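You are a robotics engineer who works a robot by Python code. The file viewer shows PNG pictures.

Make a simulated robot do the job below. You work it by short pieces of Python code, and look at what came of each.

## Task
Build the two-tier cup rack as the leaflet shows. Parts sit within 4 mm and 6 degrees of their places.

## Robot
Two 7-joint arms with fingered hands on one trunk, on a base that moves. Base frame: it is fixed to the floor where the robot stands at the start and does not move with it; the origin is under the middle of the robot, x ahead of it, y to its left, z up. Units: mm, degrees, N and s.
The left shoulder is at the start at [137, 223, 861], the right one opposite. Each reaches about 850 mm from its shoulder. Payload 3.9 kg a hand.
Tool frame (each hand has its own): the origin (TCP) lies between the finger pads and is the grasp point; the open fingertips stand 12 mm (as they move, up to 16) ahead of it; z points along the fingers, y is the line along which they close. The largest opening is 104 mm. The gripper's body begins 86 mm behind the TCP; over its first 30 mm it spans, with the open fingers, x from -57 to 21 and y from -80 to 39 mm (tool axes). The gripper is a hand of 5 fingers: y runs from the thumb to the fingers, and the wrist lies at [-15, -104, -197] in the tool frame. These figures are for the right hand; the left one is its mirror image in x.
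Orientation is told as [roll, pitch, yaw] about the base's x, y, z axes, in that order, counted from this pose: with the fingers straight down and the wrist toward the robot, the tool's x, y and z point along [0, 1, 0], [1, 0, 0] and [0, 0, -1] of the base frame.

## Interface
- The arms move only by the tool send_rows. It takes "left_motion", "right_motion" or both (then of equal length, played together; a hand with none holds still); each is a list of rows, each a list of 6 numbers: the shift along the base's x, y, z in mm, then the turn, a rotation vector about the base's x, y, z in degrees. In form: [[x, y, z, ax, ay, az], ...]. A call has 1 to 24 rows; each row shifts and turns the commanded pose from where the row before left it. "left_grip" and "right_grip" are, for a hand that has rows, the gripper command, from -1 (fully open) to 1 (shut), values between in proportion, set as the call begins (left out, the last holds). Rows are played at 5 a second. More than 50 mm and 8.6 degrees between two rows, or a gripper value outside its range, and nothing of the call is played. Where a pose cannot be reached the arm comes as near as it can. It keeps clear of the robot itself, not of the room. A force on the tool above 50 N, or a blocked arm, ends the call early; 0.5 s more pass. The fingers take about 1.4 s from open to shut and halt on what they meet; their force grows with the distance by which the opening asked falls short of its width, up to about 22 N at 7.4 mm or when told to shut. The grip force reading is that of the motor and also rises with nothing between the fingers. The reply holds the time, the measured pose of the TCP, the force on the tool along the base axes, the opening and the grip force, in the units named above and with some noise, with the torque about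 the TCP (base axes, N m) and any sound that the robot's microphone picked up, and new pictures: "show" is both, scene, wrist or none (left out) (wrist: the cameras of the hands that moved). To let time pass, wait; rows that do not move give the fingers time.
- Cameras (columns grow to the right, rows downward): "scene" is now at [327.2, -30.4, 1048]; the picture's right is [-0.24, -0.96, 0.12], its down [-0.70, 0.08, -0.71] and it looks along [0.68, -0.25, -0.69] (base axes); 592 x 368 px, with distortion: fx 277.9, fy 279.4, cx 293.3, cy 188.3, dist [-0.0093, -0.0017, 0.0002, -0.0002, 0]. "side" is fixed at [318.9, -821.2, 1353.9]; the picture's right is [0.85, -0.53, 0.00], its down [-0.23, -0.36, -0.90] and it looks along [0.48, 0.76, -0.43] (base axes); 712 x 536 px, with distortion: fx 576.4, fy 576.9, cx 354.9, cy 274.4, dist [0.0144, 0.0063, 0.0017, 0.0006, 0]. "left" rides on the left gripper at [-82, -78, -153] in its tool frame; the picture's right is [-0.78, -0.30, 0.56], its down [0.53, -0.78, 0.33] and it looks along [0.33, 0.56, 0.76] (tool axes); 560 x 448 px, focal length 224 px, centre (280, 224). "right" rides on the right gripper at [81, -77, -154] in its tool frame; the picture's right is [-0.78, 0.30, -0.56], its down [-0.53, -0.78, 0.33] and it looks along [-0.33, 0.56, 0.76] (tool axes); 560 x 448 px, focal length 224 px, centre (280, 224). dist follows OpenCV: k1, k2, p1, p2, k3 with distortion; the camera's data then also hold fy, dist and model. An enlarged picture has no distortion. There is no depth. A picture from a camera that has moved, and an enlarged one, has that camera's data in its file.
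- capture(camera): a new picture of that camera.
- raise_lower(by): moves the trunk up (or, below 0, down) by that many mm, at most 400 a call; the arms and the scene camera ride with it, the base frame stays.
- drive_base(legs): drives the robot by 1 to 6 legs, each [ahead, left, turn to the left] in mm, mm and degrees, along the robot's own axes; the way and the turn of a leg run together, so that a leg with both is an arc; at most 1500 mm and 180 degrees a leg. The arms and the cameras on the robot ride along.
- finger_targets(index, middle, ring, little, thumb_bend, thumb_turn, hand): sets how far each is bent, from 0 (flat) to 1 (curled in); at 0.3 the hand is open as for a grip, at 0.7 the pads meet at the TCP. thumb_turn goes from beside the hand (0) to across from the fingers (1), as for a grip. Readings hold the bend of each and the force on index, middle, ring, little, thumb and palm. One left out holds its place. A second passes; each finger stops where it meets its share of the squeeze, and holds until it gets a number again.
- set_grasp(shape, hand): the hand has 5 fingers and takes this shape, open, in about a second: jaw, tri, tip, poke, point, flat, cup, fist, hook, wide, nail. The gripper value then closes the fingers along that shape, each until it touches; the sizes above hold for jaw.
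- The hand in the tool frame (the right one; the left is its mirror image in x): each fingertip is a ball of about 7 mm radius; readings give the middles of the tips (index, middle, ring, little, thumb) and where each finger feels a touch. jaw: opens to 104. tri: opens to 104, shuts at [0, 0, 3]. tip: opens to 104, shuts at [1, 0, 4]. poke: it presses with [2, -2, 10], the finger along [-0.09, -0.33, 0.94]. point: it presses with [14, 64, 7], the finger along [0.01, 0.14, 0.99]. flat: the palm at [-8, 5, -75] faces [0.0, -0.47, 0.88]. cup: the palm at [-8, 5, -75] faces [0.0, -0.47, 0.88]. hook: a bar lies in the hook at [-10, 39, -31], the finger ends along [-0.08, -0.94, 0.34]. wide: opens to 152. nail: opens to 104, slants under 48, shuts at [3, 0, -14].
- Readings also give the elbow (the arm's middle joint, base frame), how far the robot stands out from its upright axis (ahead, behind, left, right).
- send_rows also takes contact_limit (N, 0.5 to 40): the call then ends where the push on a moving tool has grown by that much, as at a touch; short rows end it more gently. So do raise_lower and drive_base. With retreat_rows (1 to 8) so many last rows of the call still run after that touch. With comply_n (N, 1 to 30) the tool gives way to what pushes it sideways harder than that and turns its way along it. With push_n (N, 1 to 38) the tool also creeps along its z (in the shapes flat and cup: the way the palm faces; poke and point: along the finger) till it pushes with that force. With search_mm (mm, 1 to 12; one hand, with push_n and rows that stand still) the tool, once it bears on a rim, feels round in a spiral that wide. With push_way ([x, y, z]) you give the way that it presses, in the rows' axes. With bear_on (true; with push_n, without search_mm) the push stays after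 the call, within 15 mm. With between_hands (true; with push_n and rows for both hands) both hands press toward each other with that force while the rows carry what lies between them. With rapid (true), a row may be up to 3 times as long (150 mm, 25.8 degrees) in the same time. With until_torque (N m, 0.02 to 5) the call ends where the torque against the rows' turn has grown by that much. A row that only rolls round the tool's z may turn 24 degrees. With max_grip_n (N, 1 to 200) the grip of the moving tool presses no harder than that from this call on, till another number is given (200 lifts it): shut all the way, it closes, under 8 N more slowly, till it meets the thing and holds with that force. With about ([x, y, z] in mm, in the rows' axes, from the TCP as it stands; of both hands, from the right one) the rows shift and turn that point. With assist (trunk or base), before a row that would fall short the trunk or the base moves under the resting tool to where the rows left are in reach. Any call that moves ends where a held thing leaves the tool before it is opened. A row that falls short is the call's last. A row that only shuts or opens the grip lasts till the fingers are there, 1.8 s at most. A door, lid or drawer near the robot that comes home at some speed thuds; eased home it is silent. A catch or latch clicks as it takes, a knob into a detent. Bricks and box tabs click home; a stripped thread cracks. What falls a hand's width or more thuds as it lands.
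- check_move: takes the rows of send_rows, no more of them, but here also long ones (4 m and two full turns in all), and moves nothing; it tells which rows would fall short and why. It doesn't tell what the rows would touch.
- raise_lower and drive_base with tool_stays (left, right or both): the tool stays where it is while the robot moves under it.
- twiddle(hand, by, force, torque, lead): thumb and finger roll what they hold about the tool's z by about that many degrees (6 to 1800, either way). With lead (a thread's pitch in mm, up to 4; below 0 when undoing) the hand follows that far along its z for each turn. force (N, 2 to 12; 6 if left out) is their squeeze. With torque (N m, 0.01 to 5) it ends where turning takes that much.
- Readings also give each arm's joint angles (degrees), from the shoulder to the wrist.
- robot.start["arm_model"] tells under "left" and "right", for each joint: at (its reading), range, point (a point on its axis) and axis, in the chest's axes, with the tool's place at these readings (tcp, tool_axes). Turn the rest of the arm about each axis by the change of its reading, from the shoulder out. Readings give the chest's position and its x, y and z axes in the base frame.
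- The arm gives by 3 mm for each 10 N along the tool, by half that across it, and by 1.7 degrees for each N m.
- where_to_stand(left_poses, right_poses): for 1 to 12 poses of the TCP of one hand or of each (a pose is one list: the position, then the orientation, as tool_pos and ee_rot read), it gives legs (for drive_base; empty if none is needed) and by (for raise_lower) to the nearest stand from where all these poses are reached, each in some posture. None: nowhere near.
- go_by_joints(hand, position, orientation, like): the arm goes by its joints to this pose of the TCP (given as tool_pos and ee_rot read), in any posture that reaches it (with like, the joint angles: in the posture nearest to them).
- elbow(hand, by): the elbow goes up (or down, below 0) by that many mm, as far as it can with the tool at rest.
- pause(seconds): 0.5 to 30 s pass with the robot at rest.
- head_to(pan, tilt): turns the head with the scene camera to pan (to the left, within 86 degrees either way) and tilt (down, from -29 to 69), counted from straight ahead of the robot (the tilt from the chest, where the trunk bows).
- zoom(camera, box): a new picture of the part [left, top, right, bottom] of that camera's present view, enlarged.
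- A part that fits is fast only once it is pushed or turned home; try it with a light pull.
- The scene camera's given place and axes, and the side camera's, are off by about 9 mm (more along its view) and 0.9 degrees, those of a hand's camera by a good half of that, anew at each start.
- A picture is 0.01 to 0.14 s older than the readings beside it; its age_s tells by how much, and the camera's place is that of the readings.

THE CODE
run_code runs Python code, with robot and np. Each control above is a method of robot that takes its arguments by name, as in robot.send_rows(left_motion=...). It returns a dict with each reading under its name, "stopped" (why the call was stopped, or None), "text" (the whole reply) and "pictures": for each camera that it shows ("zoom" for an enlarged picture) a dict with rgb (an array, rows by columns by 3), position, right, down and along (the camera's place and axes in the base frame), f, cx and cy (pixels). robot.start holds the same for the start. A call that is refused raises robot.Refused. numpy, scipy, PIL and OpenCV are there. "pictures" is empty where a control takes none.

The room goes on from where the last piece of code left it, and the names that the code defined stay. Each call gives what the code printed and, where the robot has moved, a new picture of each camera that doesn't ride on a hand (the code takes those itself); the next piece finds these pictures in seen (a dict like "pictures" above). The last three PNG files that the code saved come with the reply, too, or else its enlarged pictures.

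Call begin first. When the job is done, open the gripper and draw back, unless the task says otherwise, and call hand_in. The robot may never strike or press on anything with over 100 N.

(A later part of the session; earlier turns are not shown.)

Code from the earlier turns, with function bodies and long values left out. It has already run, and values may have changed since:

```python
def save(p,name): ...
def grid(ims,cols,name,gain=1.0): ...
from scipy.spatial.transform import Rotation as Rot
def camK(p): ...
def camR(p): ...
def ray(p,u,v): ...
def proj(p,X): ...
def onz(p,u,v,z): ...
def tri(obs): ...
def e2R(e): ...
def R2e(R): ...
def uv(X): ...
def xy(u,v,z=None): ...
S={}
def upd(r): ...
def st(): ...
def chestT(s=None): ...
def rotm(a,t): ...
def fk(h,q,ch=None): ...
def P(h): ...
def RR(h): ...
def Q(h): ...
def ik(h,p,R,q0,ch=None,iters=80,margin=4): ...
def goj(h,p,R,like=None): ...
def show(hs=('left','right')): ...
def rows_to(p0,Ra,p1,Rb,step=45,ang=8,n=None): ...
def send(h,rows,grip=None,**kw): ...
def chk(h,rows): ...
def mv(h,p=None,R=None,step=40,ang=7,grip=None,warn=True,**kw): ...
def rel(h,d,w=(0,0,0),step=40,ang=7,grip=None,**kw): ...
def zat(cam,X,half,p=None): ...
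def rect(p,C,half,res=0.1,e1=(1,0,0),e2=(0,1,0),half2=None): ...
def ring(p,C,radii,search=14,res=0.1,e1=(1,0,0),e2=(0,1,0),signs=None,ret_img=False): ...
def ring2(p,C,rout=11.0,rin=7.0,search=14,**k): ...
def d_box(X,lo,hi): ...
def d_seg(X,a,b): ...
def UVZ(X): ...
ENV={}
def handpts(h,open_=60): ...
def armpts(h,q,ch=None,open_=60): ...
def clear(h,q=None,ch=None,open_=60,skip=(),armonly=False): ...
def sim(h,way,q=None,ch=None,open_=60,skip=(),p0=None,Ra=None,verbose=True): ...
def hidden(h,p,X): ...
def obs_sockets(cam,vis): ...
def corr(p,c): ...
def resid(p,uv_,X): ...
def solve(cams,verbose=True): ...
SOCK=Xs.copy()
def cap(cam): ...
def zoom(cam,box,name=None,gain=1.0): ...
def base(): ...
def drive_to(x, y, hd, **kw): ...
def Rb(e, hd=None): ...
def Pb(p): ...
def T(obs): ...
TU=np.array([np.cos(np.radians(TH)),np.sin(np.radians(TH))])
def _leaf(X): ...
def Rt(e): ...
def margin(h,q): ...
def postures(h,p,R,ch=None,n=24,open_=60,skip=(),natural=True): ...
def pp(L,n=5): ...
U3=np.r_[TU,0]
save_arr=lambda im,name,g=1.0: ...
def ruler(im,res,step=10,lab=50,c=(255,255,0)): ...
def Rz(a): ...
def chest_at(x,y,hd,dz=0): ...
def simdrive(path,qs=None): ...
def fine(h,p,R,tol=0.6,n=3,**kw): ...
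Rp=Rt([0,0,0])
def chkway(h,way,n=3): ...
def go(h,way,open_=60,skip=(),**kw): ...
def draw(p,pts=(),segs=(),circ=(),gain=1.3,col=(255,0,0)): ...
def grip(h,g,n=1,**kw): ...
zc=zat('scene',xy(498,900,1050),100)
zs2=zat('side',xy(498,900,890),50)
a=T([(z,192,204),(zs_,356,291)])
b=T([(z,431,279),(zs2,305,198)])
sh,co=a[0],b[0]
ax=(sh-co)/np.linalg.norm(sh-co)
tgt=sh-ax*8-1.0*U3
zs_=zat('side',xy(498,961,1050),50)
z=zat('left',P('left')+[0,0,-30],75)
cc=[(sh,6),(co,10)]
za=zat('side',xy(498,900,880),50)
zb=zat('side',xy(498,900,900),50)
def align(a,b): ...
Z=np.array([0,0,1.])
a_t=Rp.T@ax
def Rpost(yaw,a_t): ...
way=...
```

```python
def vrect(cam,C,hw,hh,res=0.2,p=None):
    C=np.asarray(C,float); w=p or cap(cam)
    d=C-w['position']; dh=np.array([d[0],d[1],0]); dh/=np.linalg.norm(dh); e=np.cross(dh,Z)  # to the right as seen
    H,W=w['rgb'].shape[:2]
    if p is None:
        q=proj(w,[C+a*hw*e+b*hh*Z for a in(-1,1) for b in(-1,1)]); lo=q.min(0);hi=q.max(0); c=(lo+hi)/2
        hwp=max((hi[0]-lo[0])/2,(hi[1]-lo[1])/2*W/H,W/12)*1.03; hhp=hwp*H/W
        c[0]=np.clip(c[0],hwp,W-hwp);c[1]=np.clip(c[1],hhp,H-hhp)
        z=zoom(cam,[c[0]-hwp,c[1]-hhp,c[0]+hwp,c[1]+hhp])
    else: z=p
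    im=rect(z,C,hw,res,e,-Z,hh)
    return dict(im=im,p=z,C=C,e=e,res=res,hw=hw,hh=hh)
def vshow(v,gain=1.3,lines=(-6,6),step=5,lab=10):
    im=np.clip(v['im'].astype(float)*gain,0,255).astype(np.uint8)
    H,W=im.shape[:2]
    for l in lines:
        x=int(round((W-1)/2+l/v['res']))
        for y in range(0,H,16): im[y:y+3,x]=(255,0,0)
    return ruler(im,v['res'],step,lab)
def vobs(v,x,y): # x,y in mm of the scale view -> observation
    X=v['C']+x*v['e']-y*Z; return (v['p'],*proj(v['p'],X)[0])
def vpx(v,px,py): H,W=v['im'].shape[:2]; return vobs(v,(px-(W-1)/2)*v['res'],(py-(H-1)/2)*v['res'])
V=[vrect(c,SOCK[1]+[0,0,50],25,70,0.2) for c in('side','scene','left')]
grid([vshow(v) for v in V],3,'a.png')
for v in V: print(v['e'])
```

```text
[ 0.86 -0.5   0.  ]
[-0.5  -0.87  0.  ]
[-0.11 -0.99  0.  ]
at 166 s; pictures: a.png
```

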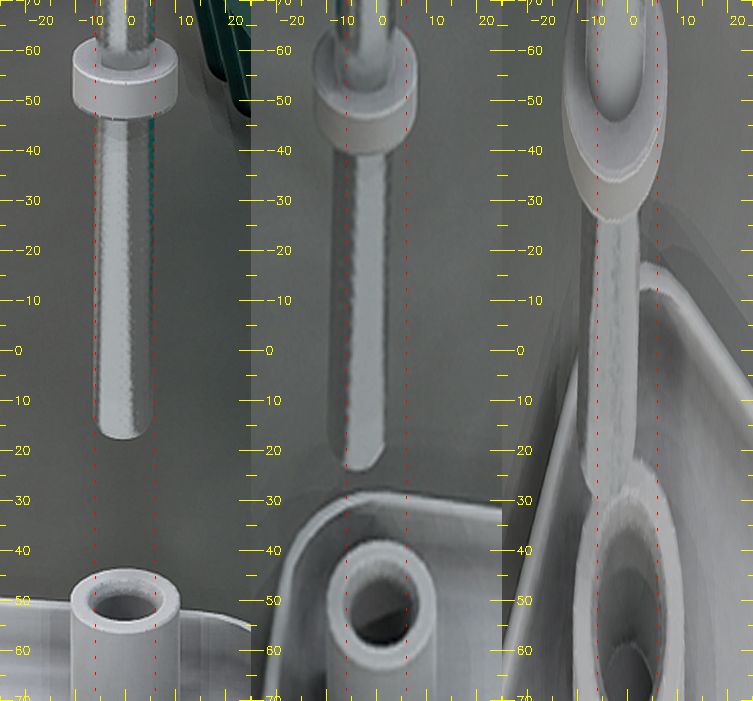

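```python
def lat(V,vals):
    A=np.array([v['e'][:2] for v,x in zip(V,vals) if x is not None]); b=np.array([x for x in vals if x is not None])
    s=np.linalg.lstsq(A,b,rcond=None)[0]; return s
def avg_pose(h,n=4):
    ps=[];Rs=[]
    for k in range(n): st(); ps.append(P(h)); Rs.append(RR(h))
    return np.mean(ps,0),Rot.from_matrix(Rs).mean().as_matrix()
def circ3(T3):
    T3=np.array(T3); A=2*(T3[1:,:2]-T3[0,:2]); b=(T3[1:,:2]**2).sum(1)-(T3[0,:2]**2).sum(); return np.r_[np.linalg.solve(A,b),T3[:,2].mean()]
def grip_c():
    cs=[]
    for k in range(3):
        st(); t=S['left_touch']; cs.append(circ3([t[0],t[1],t[4]]))
    return np.mean(cs,0)
gc=grip_c(); print(gc)
p,R=avg_pose('left')
foot=np.r_[SOCK[1][:2]+lat(V,[-0.3,-4.5,-3.8]),886]
f_t=R.T@(foot-p); a_t=gc-f_t; a_t/=np.linalg.norm(a_t); print(f_t,a_t,R@a_t)
def place_foot(i,dz,yaw,**kw):
    R=Rpost(yaw,a_t); tgt=SOCK[i]+[0,0,dz]-R@f_t
    p0,Rc=avg_pose('left',3)
    send('left',rows_to(p0,Rc,tgt,R,12,2),**kw)
    p0,Rc=avg_pose('left',3); print('foot off',p0+Rc@f_t-SOCK[i],'tilt',np.degrees(Rc@a_t)[:2])
place_foot(1,7,-40)
V=[vrect(c,SOCK[1]+[0,0,30],25,55,0.2) for c in('side','scene','left')]
grid([vshow(v) for v in V],3,'a.png')
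```

```text
[1.39 1.48 3.8 ]
[ -7.67  -9.33 197.8 ] [ 0.05  0.06 -1.  ] [-0.01 -0.02  1.  ]
foot off [ 2.05 -0.77  7.33] tilt [0.02 0.27]
at 174 s; pictures: scene, side, a.png
```

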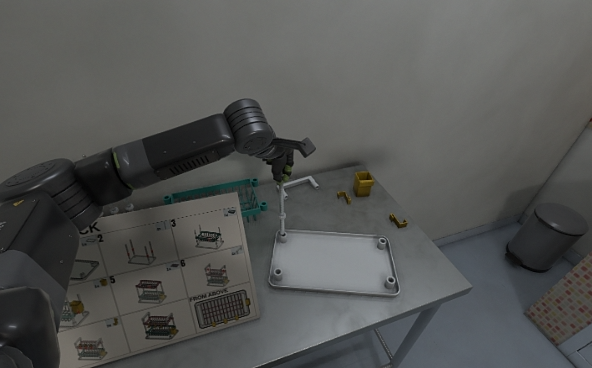

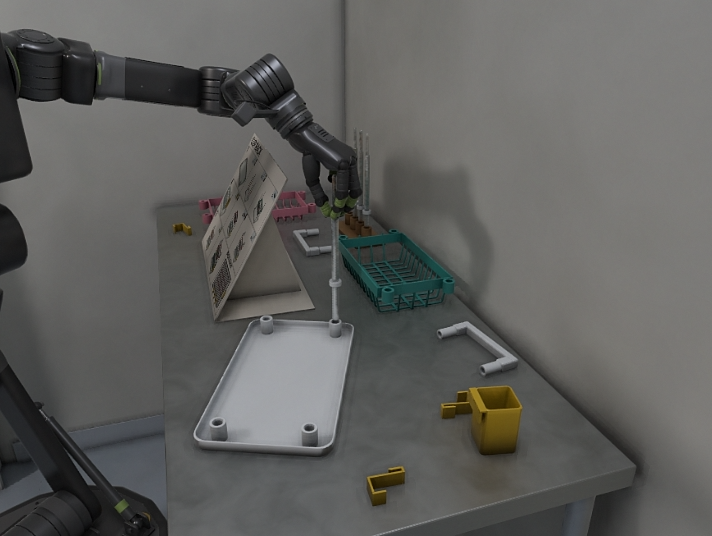

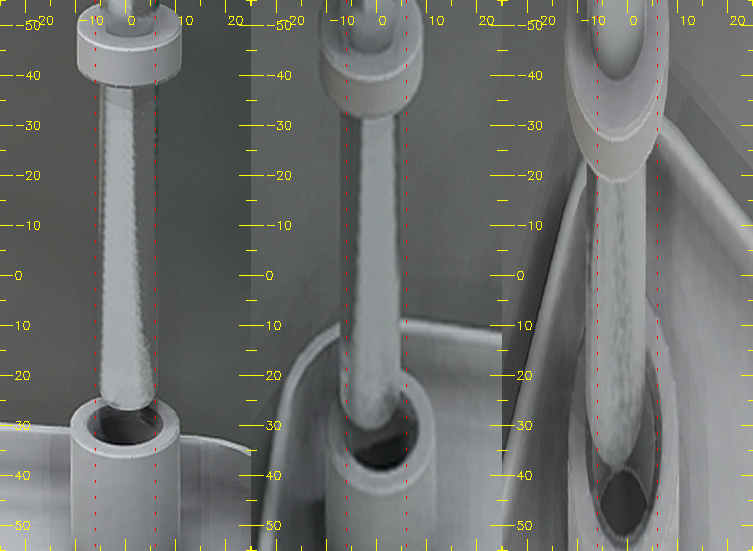

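```python
o=lat(V,[0.7,-2.0,-1.6]); print(o)
rel('left',[-o[0],-o[1],-2]); st(); st()
V=[vrect(c,SOCK[1]+[0,0,10],25,30,0.15) for c in('side','scene','left')]
grid([vshow(v) for v in V],3,'a.png'); show(['left'])
```

```text
[1.61 1.37]
left [ 767.   -56.1 1053.7] [2.6, -3.3, -54.3] F [0.0, -0.1, 0.2] M [0.02, 0.04, -0.01] w 3.4 gf 7.4 ff [2.9, 5.2, 0.0, 0.1, 6.3, 0.0] q [69.2, 55.3, -64.8, 101.0, 48.7, -73.3, 47.7]
at 175 s; pictures: scene, side, a.png
```

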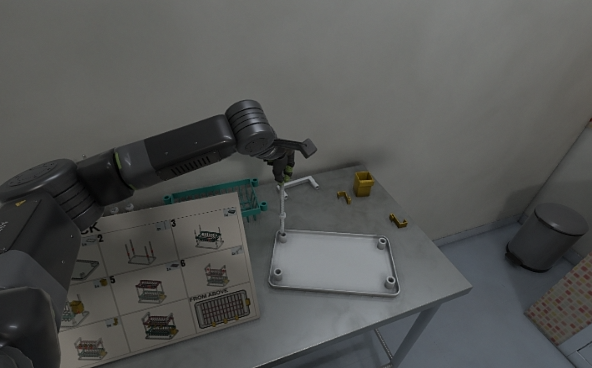

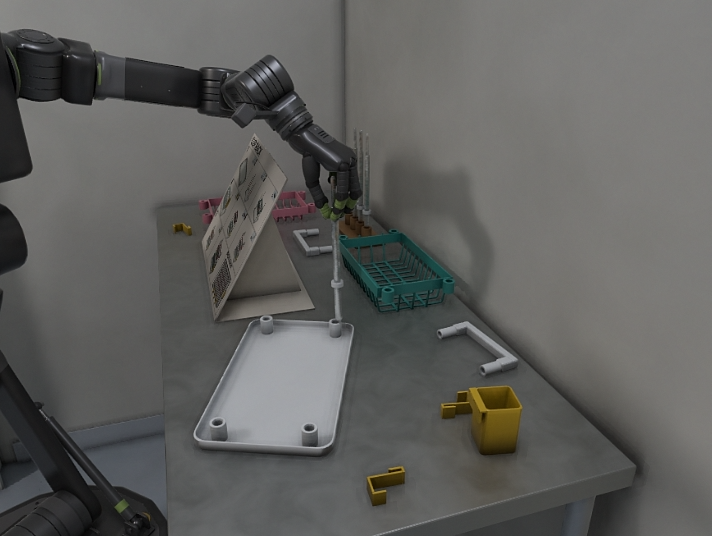

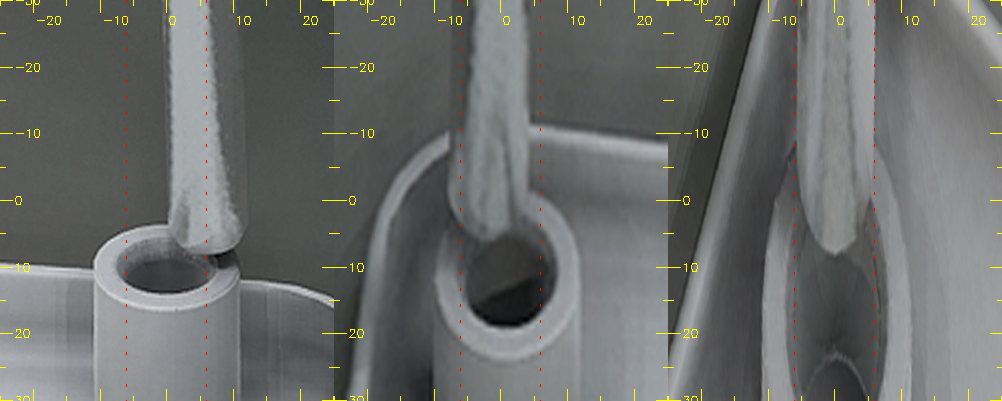

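```python
ims=[]
for k in range(4):
    upd(robot.pause(seconds=1.5)); print(P('left'),S['left_ee_rot'],S['left_fingertips'],S['left_touch'],S['left_finger forces'])
    ims.append(vshow(vrect('side',SOCK[1]+[0,0,10],25,30,0.2)))
for k in range(1): ims.append(vshow(vrect('scene',SOCK[1]+[0,0,10],25,30,0.2)))
grid(ims,5,'a.png')
z=zat('side',P('left')+[0,0,20],50); z2=zat('left',P('left'),40)
grid([z['rgb'],z2['rgb']],2,'b.png',1.4)
```

```text
[ 767.   -56.1 1053.7] [2.6, -3.3, -54.3] [[-8.3, 6.3, 4.4], [9.4, 9.1, 4.2], [24.6, -4.6, -65.1], [37.0, -5.8, -70.5], [0.6, -9.3, 3.1]] [[-3.8, 4.2, 4.2], [6.3, 6.2, 4.6], None, None, [0.3, -4.0, 2.0]] [2.4, 5.6, 0.1, 0.1, 6.2, 0.0]
[ 767.   -56.1 1053.7] [2.6, -3.3, -54.3] [[-8.3, 6.3, 4.4], [9.4, 9.1, 4.2], [24.6, -4.6, -65.1], [37.0, -5.8, -70.5], [0.6, -9.3, 3.1]] [[-4.3, 4.0, 3.9], [5.8, 6.0, 3.9], None, None, [0.5, -4.7, 2.9]] [2.5, 5.8, 0.1, 0.0, 6.2, 0.1]
[ 767.   -56.1 1053.7] [2.6, -3.3, -54.3] [[-8.3, 6.3, 4.4], [9.4, 9.1, 4.2], [24.6, -4.6, -65.1], [37.0, -5.8, -70.5], [0.6, -9.3, 3.1]] [[-3.2, 3.7, 4.2], [6.6, 5.8, 4.0], None, None, [0.2, -4.1, 2.9]] [2.4, 5.8, 0.0, 0.0, 6.2, 0.0]
[ 767.   -56.1 1053.7] [2.6, -3.3, -54.3] [[-8.3, 6.3, 4.4], [9.4, 9.1, 4.2], [24.6, -4.6, -65.1], [37.0, -5.8, -70.5], [0.6, -9.3, 3.1]] [[-4.0, 3.8, 3.8], [6.0, 5.9, 3.7], None, None, [-0.5, -3.8, 2.9]] [2.4, 5.7, 0.1, 0.1, 6.2, 0.0]
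at 181 s; pictures: scene, side, a.png, b.png
```

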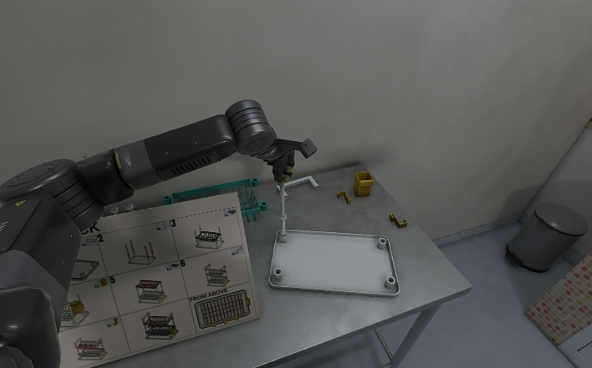

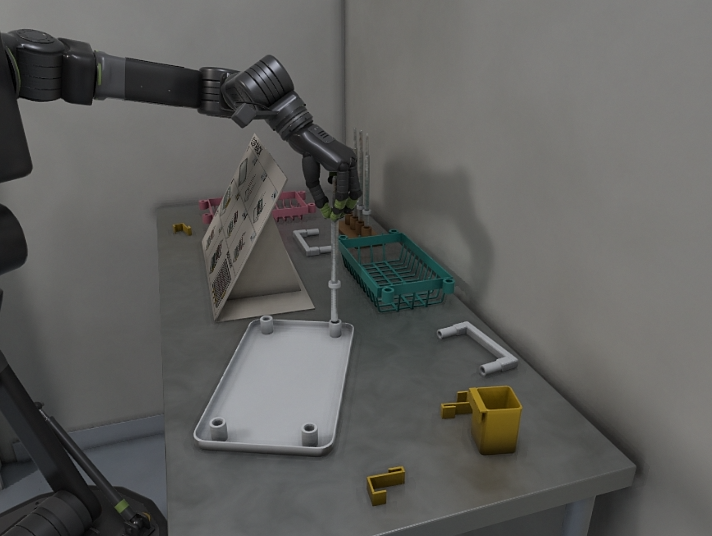

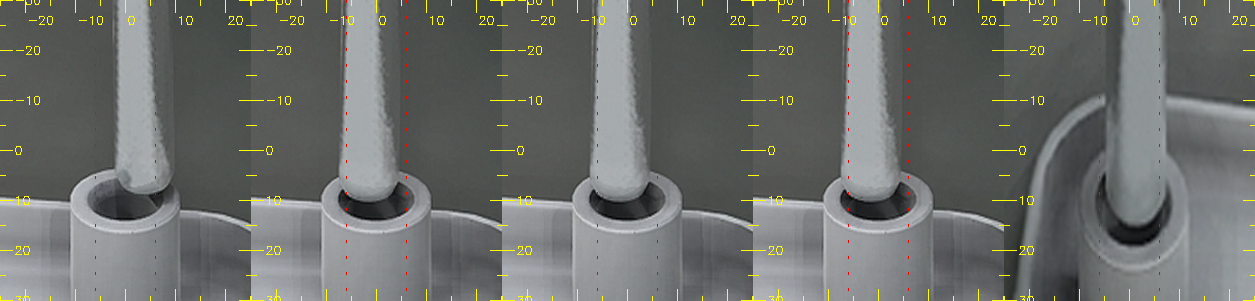

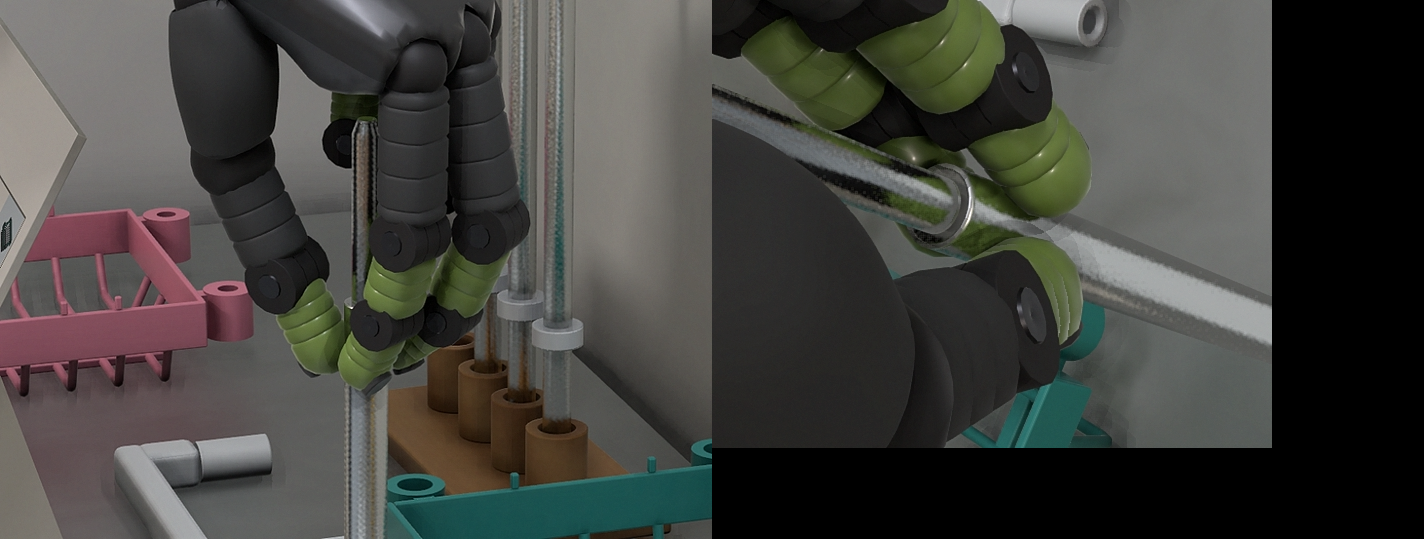

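```python
r=rel('left',[0.5,-0.3,-14],step=2,contact_limit=2.5); st(); show(['left'])
a=vshow(vrect('side',SOCK[1]+[0,0,20],30,60,0.25))
if not r['stopped']:
    r=rel('left',[0,0,-20],step=2,contact_limit=2.5); st(); show(['left'])
grid([a]+[vshow(vrect(c,SOCK[1]+[0,0,20],30,60,0.25)) for c in('side','scene')],3,'a.png')
print([l for l in r['text'].splitlines() if 'sound' in l or 'heard' in l])
```

```text
left [ 766.4  -57.1 1040.2] [2.5, -3.3, -54.3] F [0.3, 0.6, 0.0] M [0.01, -0.01, 0.0] w 3.3 gf 7.4 ff [2.5, 5.7, 0.0, 0.0, 6.3, 0.0] q [67.6, 55.2, -65.2, 100.6, 47.3, -71.7, 48.2]
STOPPED: stopped in row 10 (left hand): the force on the tool changed by as much as was asked; the commanded pose now lies on the row's line, as far along as the tool got
left [ 766.6  -56.7 1024.9] [2.7, -3.4, -54.3] F [0.5, -0.1, 0.8] M [-0.02, -0.02, -0.02] w 3.3 gf 7.1 ff [2.6, 6.1, 0.0, 0.0, 6.9, 0.0] q [65.9, 55.0, -65.5, 100.2, 45.9, -70.2, 48.9]
['heard: snap']
at 187 s; pictures: scene, side, a.png
```

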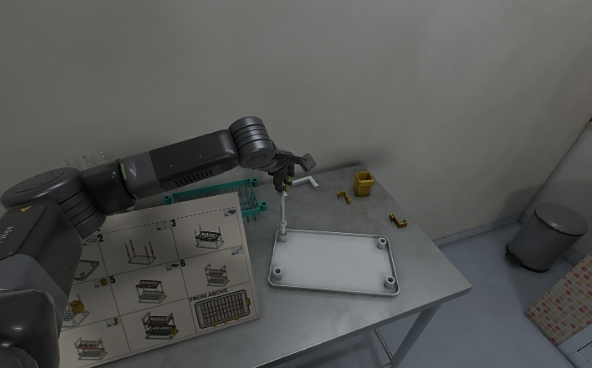

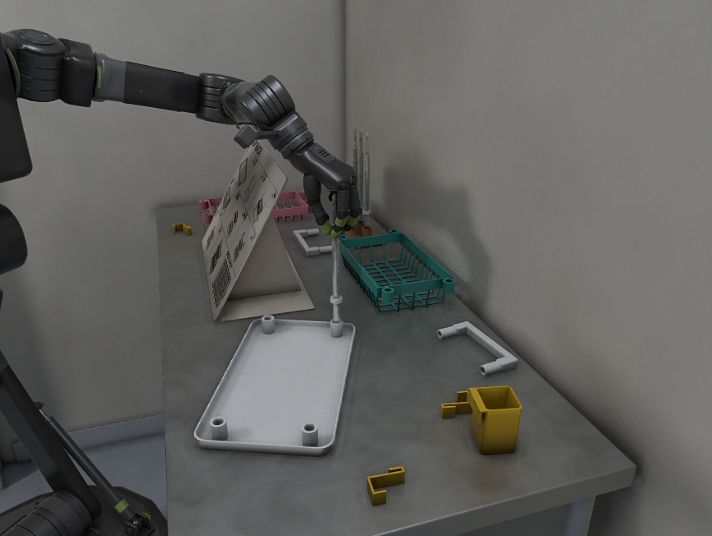

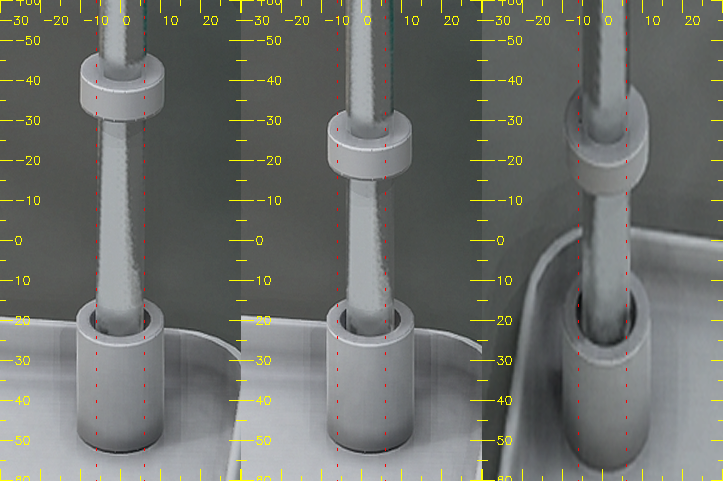

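```python
def heard(r): return [l for l in r['text'].splitlines() if l.startswith('heard')]
grip('left',0.2); st(); show(['left'])
mv('left',P('left')+[0,0,110],Rt([0,0,-40])); st()
def remeasure(cams=('side','scene','left'),idx=(0,1,2,3),search=8):
    out={}
    for cam in cams:
        w=cap(cam); H,W=w['rgb'].shape[:2]
        for i in idx:
            X=SOCK[i]
            if (X-w['position'])@camR(w)[:,2]<30: continue
            u,v=proj(w,X)[0]
            if not(20<u<W-20 and 20<v<H-20): continue
            if cam in('left','right') and hidden(cam,w,X): continue
            z=zat(cam,X,30,w); r_=ring2(z,X,search=search); out[cam,i]=r_
            print(cam,i,(r_['X']-X)[:2],round(r_['s'],2),round(r_['score'],2))
    return out
o=remeasure(idx=(0,2,3))
V=[vrect(c,SOCK[1]+[0,0,110],25,140,0.3) for c in('side','scene')]
grid([vshow(v) for v in V],3,'a.png')
```

```text
left [ 766.9  -56.6 1024.5] [2.6, -3.5, -54.3] F [-0.6, -0.5, -0.2] M [0.0, 0.0, 0.01] w 41.0 gf 0.0 ff [0.0, 0.0, 0.1, 0.0, 0.0, 0.0] q [65.8, 55.1, -65.5, 100.2, 45.9, -70.1, 48.8]
  off by [ 0.8 -2.   1.4] 0.2
side 0 [ 2.45 -0.95] 1.02 0.25
side 2 [0.3 0.1] 0.99 0.14
side 3 [0.85 0.55] 0.99 0.16
scene 0 [ 1.4 -0.5] 0.99 0.18
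scene 2 [-0.3  -0.45] 1.01 0.28
scene 3 [-0.05  0.25] 0.99 0.24
left 0 [1.2  1.75] 0.99 0.21
left 2 [-0.75  1.9 ] 0.99 0.29
at 191 s; pictures: scene, side, a.png
```

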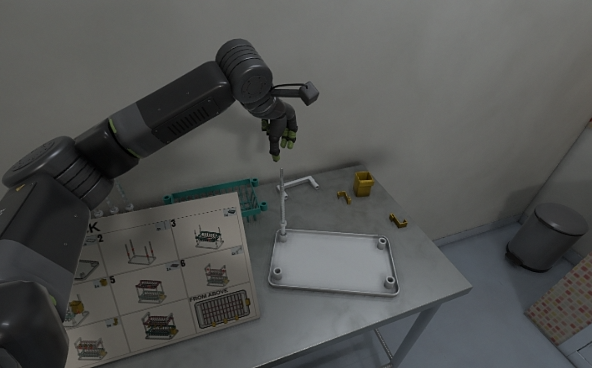

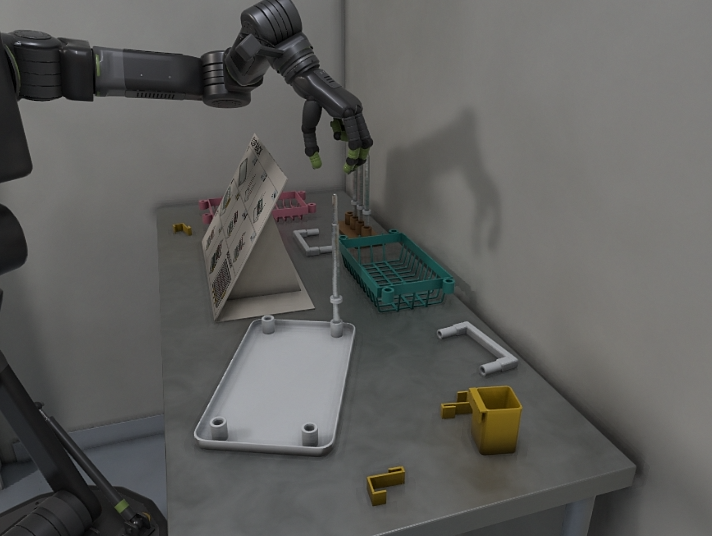

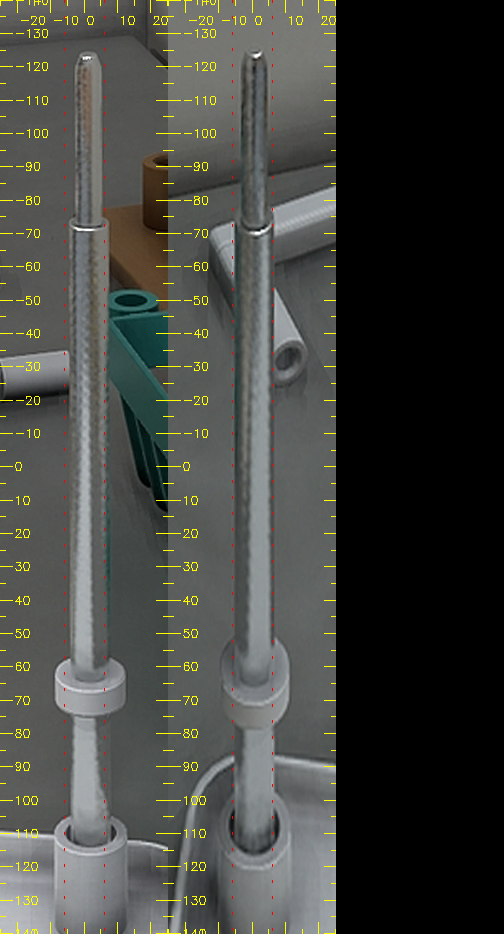

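```python
SOCK[:,:2]+=np.array([[1.9,-0.6],[1.6,-1.3],[0,-0.1],[0.4,0.4]])
INS=[1]
def _posts(X):
    return np.min([d_seg(X,SOCK[i],SOCK[i]+[0,0,234])-6 for i in INS],axis=0)
ENV['posts']=_posts
SH=[xy(496.9,833.6,1040.9),xy(493.7,873,1040.9),xy(492,912.3,1040.9)]
def to_stand(k):
    t=SH[k]-1.0*U3
    way=[(P('left')*[1,1,0]+[0,0,1170],RR('left')),(xy(400,700,1180),Rt([0,0,-20])),(np.r_[t[:2]-20*TU,1160],Rp),(np.r_[t[:2],1120],Rp)]
    q,e,wst=sim('left',way,open_=28,skip=('stand',))
    if min(v[0] for v in wst.values())<12 or not chkway('left',way): return
    go('left',way,open_=28,skip=('stand',))
    fine('left',*way[-1],tol=1.0,n=2)
    w=cap('left'); z=zat('left',SH[k]+[0,0,-10],50,w); zs_=zat('side',SH[k]+[0,0,20],50)
    cc=[(X,6) for X in SH[:k+1]]+[(X-[0,0,135],10) for X in SH[:k+1]]; tp_=[X+[0,0,50.3] for X in SH[:k+1]]
    grid([draw(z,tp_,circ=cc),draw(zs_,tp_,circ=cc)],2,'a.png'); show(['left'])
    return z,zs_
z,zs_=to_stand(2)
```

```text
sim left err 0.0 q [ 70.  92. -59.  61.  77. -63.  14.] {'wall': (43, 23), 'leaflet': (90, 4), 'posts': (56, 24)}
check: every row is in reach
 at [ 299.  420. 1169.] elbow [ 182.  769. 1239.] {}
 at [ 397.  703. 1180.] elbow [ 106.  958. 1272.] {}
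 at [ 470.  912. 1158.] elbow [  79.  985. 1282.] {}
 at [ 490.  910. 1123.] elbow [  91.  976. 1275.] {'wall': (43, 23)}
left [1077.9  371.  1118.8] [0.3, 0.2, -13.9] F [-0.4, 0.2, -0.2] M [0.0, 0.0, 0.03] w 41.0 gf 0.1 ff [0.1, 0.1, 0.1, 0.0, 0.0, 0.1] q [64.3, 91.8, -54.4, 61.1, 76.4, -63.3, 15.2]
at 200 s; pictures: scene, side, a.png
```

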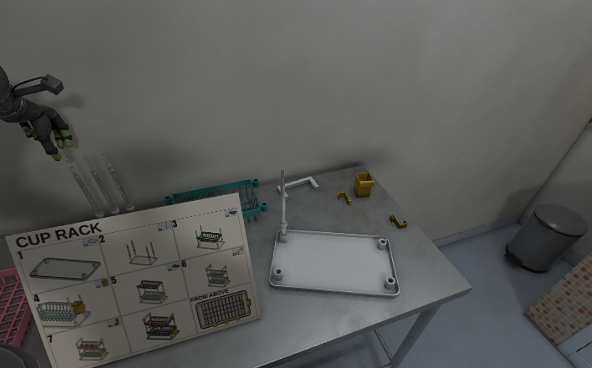

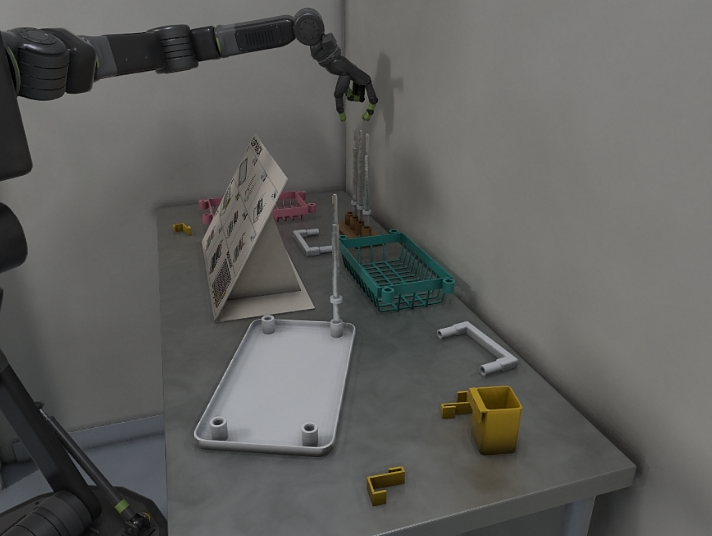

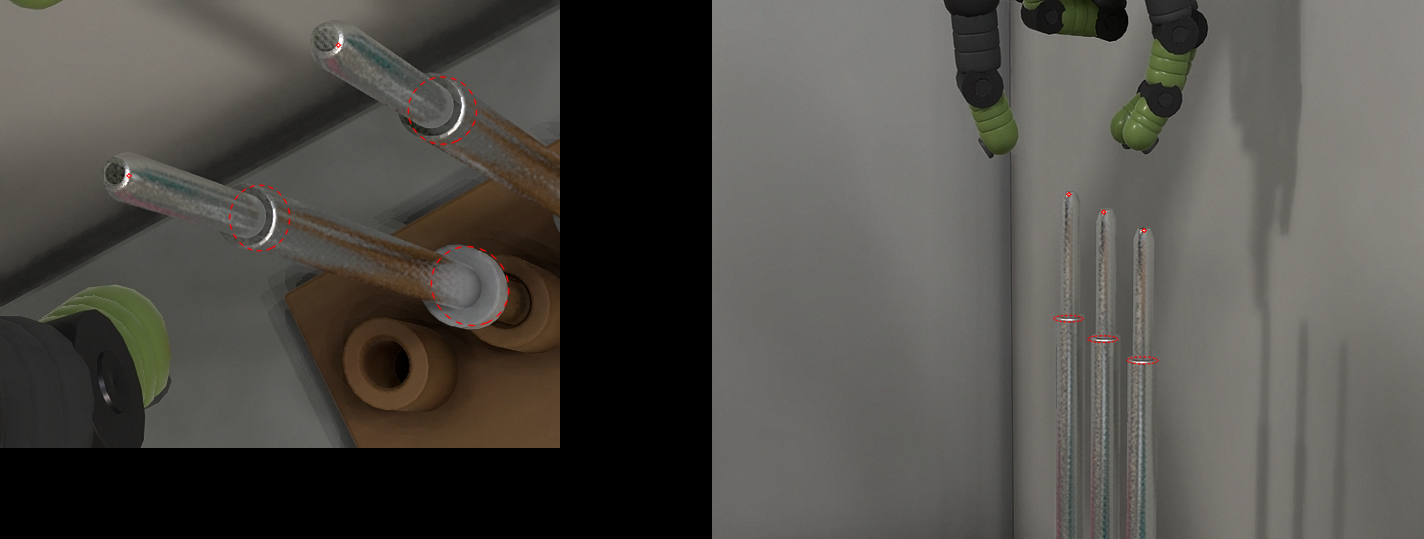

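```python
a=T([(z,117,174),(zs_,358,194)]); b=T([(z,327,38),(zs_,394,212)]); print(a,b)
SH[2][:2]=a[0][:2]; SH[1][:2]=b[0][:2]
def take_post(k):
    tgt=SH[k]-1.0*U3-[0,0,8]
    r=mv('left',tgt,Rp,contact_limit=3,warn=False)
    if r['stopped']: return False
    fine('left',tgt,Rp,tol=0.9,n=2); print(P('left')-tgt)
    grip('left',0.6,max_grip_n=7); grip('left',1.0,n=3,max_grip_n=7); st(); show(['left']); print(S['left_fingertips'],S.get('left_touch'))
    ff=S['left_finger forces']
    if min(ff[0],ff[1])<1 or ff[4]<3: print('poor grip'); return False
    rel('left',[0,0,16],step=4); st(); show(['left'])
    za=zat('side',xy(498,880,880),50)
    if abs(S['left_force'][2])<1.5: rel('left',[0,0,32],step=6); st(); show(['left'])
    zb=zat('side',xy(498,880,900),50); grid([draw(za),draw(zb)],2,'a.png')
    return True
take_post(2)
```

```text
(array([1080.6,  374.4, 1090.7]), array([ 493.3,  914.3, 1090.7]), [0.0, 0.0]) (array([1072.7,  334.9, 1090.8]), array([ 495.4,  874.1, 1090.8]), [0.2, 0.2])
[-0.13 -0.75 -0.7 ]
left [1079.4  373.9 1032.5] [0.2, 0.0, -14.0] F [-0.2, -0.5, 1.1] M [-0.02, 0.0, 0.0] w 0.0 gf 4.8 ff [4.5, 3.1, 0.1, 0.0, 5.8, 0.1] q [55.1, 92.5, -64.6, 61.2, 84.8, -46.4, 18.2]
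[[-10.4, 6.9, 4.8], [7.5, 8.4, 3.9], [25.1, -6.4, -62.6], [35.6, -6.8, -68.0], [1.0, -10.2, 3.1]] [[-6.3, 4.1, 5.5], [3.8, 5.3, 3.9], None, None, [-0.1, -4.8, 3.3]]
left [1079.1  373.2 1048.2] [0.2, 0.0, -14.1] F [-0.5, -0.3, -0.2] M [-0.02, -0.02, 0.0] w 0.4 gf 4.9 ff [5.0, 2.8, 0.0, 0.0, 5.9, 0.0] q [56.2, 92.9, -62.9, 61.7, 83.7, -49.0, 18.0]
left [1079.2  374.8 1079. ] [0.2, 0.0, -14.1] F [-0.5, 0.1, 0.2] M [-0.03, 0.0, 0.03] w 0.9 gf 5.8 ff [6.2, 2.8, 0.0, 0.0, 6.2, 0.0] q [58.5, 93.3, -58.9, 62.0, 81.5, -54.5, 16.8]
at 214 s; pictures: scene, side, a.png
```

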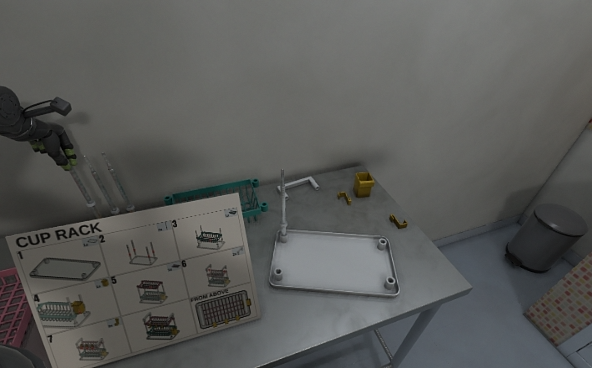

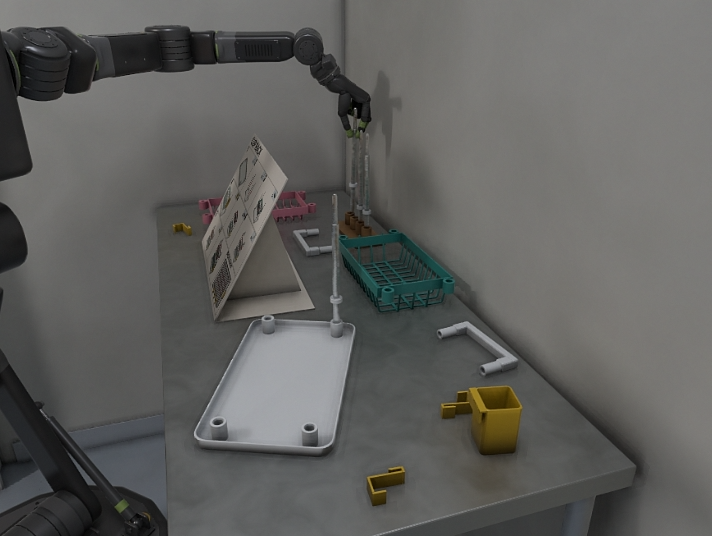

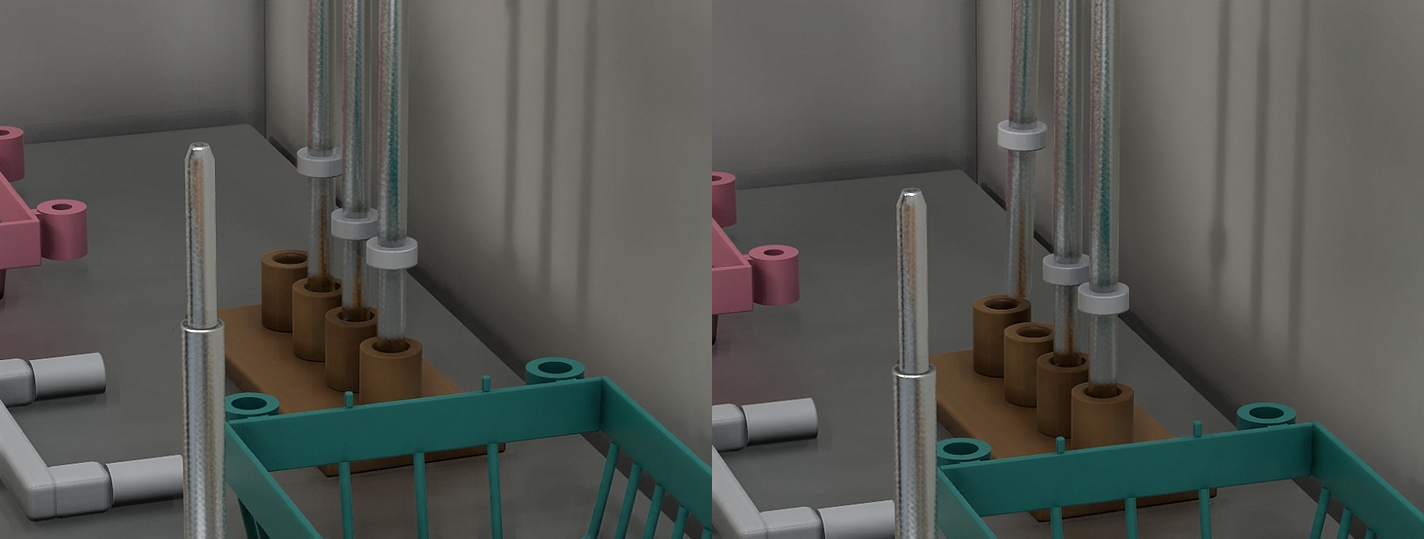

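```python
def carry_post(i,via,yaw):
    global a_t
    a0=np.array([0,0,-1.])
    p=uv(P('left'))
    way=[(xy(p[0]-15,p[1]+5,1135),Rp),(xy(405,p[1],1140),Rp),(xy(400,650,1150),Rt([0,0,-20]))]+[(xy(u_,v_,z_),Rt([0,0,y_])) for u_,v_,z_,y_ in via]+[(SOCK[i]+[0,0,228],Rt([0,0,yaw]))]
    q,e,wst=sim('left',way,open_=12,skip=('stand',))
    if min(v[0] for v in wst.values())<12 or e>0.01 or not chkway('left',way): return
    go('left',way,open_=12,skip=('stand',),step=22,ang=4)
    upd(robot.pause(seconds=3)); show(['left']); print(S['left_touch'])
    V=[vrect(c,SOCK[i]+[0,0,50],30,70,0.2) for c in('side','scene','left')]
    grid([vshow(v) for v in V],3,'a.png'); return V
r=upd(robot.head_to(pan=5,tilt=42))
V=carry_post(2,[(385,440,1150,-35),(340,300,1130,-45),(200,170,1110,-55)],-55)
```

```text
sim left err 0.0 q [ 78.   8. -61.  58.  45. -74.  33.] {'wall': (51, 16), 'leaflet': (79, 4), 'posts': (71, 27)}
check: every row is in reach
 at [ 476.  920. 1135.] elbow [  75.  986. 1284.] {'wall': (58, 17)}
 at [ 405.  913. 1143.] elbow [  15. 1028. 1315.] {}
 at [ 398.  652. 1149.] elbow [ 127.  925. 1254.] {}
 at [ 385.  439. 1146.] elbow [ 178.  762. 1228.] {}
 at [ 341.  299. 1132.] elbow [ 164.  649. 1230.] {}
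 at [ 198.  168. 1109.] elbow [ 117.  556. 1223.] {}
 at [ 185.  164. 1077.] elbow [ 109.  552. 1205.] {}
left [ 597.5 -278.7 1077.6] [0.2, 0.0, -69.1] F [-0.1, -0.3, -0.2] M [-0.01, 0.0, -0.03] w 0.0 gf 5.0 ff [5.1, 4.5, 0.0, 0.1, 5.2, 0.0] q [77.9, 10.6, -62.8, 61.1, 46.2, -74.0, 34.2]
[[-6.0, 4.9, 4.9], [3.9, 4.9, 5.6], None, None, [-1.2, -4.0, 3.6]]
at 232 s; pictures: scene, side, a.png
```

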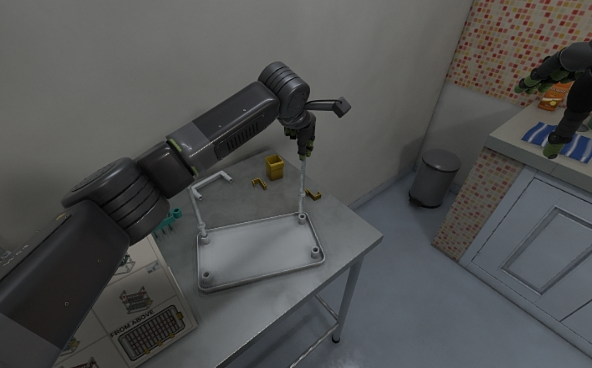

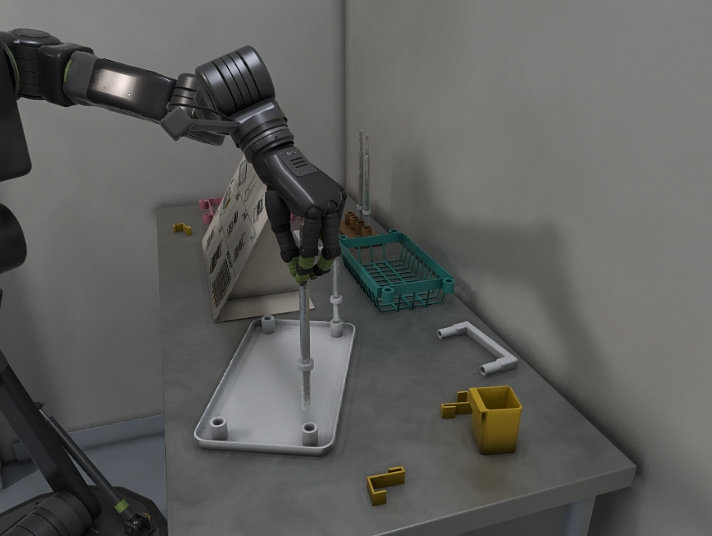

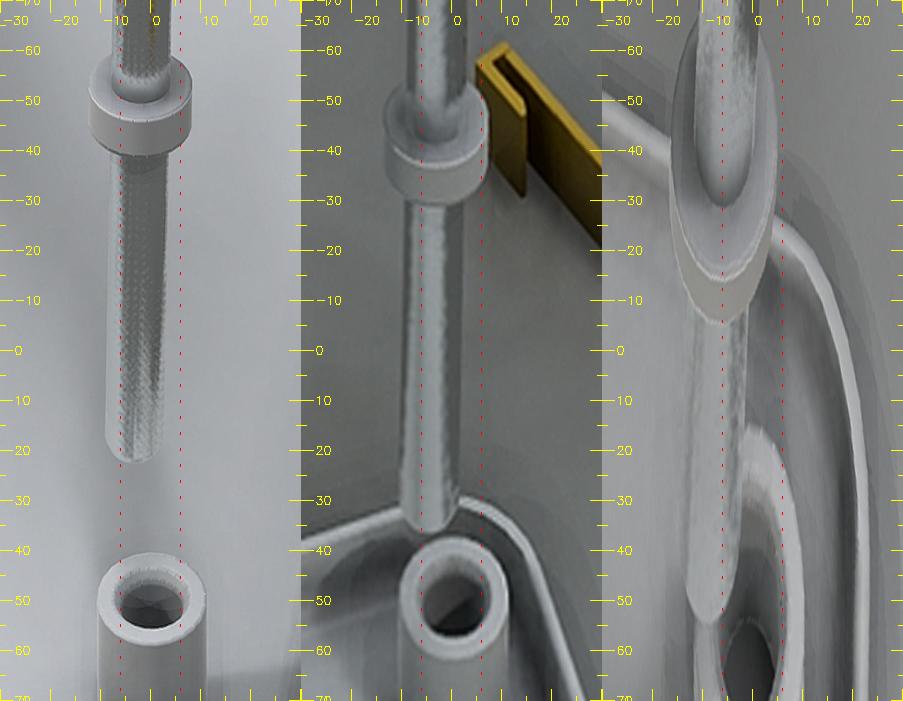

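```python
print([v['e'] for v in V])
def set_model(i,offs,footz):
    global f_t,a_t
    gc=grip_c(); p,R=P('left'),RR('left')
    o=lat(V,offs); foot=np.r_[SOCK[i][:2]+o,footz]
    f_t=R.T@(foot-p); a_t=gc-f_t; a_t/=np.linalg.norm(a_t); print('off',o,'f_t',f_t,'tilt',np.degrees(R@a_t)[:2])
def place_foot(i,dz,yaw,**kw):
    R=Rpost(yaw,a_t); tgt=SOCK[i]+[0,0,dz]-R@f_t
    send('left',rows_to(P('left'),RR('left'),tgt,R,8,1),**kw); upd(robot.pause(seconds=2))
    print('foot off',P('left')+RR('left')@f_t-SOCK[i],'tilt',np.degrees(RR('left')@a_t)[:2])
def lookfoot(i):
    global V
    V=[vrect(c,SOCK[i]+[0,0,10],25,30,0.15) for c in('side','scene','left')]
    grid([vshow(v) for v in V],3,'a.png')
print(tri([vpx(V[0],135,447),vpx(V[1],128,516),vpx(V[2],111,590)])[0]-SOCK[2])
set_model(2,[-3.4,-5.0,-7.2],P('left')[2]-202)
place_foot(2,7,-55); lookfoot(2)
```

```text
[array([ 0.89, -0.45,  0.  ]), array([-0.83, -0.56,  0.  ]), array([-0.4 , -0.92,  0.  ])]
[-0.89  8.64 24.39]
off [0.35 7.94] f_t [  0.51  -6.07 201.99] tilt [ 0.27 -2.31]
foot off [0.56 0.12 9.26] tilt [ 0.16 -0.32]
at 237 s; pictures: scene, side, a.png
```

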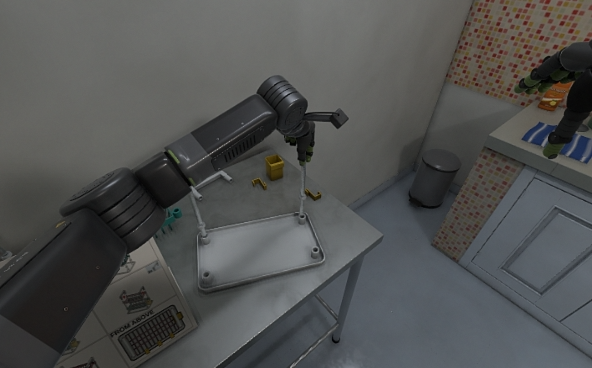

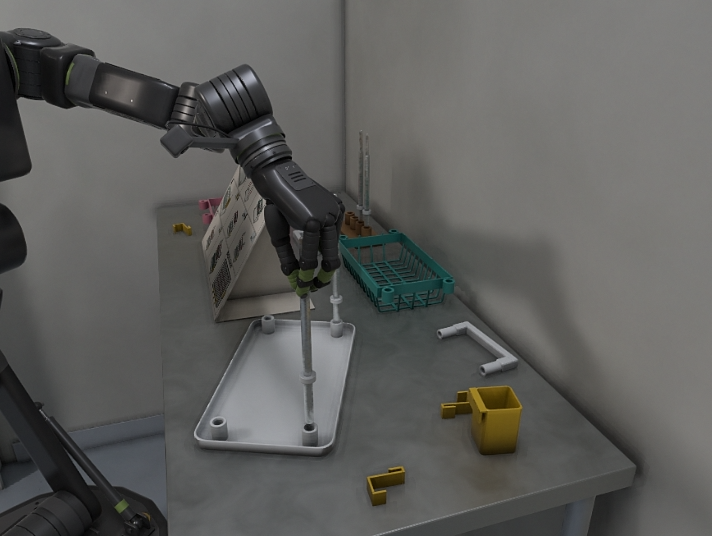

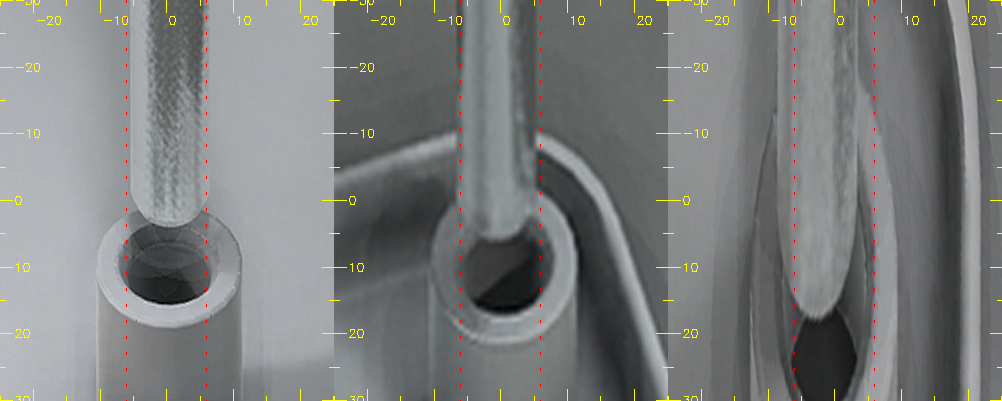

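```python
def insert(i,offs,dz):
    o=lat(V,offs); print(o)
    rel('left',[-o[0],-o[1],-2],step=2)
    r=rel('left',[0,0,-(dz+12)],step=2,contact_limit=2.5); h=heard(r); st(); show(['left'])
    a=vshow(vrect('side',SOCK[i]+[0,0,20],30,60,0.25))
    if not r['stopped']:
        r=rel('left',[0,0,-20],step=2,contact_limit=2.5); h+=heard(r); st(); show(['left'])
    grid([a]+[vshow(vrect(c,SOCK[i]+[0,0,20],30,60,0.25)) for c in('side','scene')],3,'a.png')
    print(h)
insert(2,[0,-1.1,-0.9],7)
```

```text
[0.54 0.89]
left [ 597.3 -280.  1040.8] [-0.4, -2.0, -69.1] F [-0.6, -0.7, 0.0] M [-0.01, 0.04, -0.02] w 0.0 gf 4.5 ff [5.2, 4.4, 0.0, 0.1, 5.2, 0.0] q [74.0, 12.1, -64.9, 63.4, 43.4, -68.8, 37.0]
STOPPED: stopped in row 10 (left hand): the force on the tool changed by as much as was asked; the commanded pose now lies on the row's line, as far along as the tool got
left [ 595.8 -279.3 1026.7] [-0.4, -2.0, -69.1] F [0.6, 0.8, 0.9] M [0.02, 0.0, 0.0] w 0.0 gf 4.8 ff [4.9, 5.1, 0.1, 0.0, 5.7, 0.0] q [72.6, 11.9, -65.2, 62.8, 42.4, -67.3, 37.2]
['heard: snap']
at 243 s; pictures: scene, side, a.png
```

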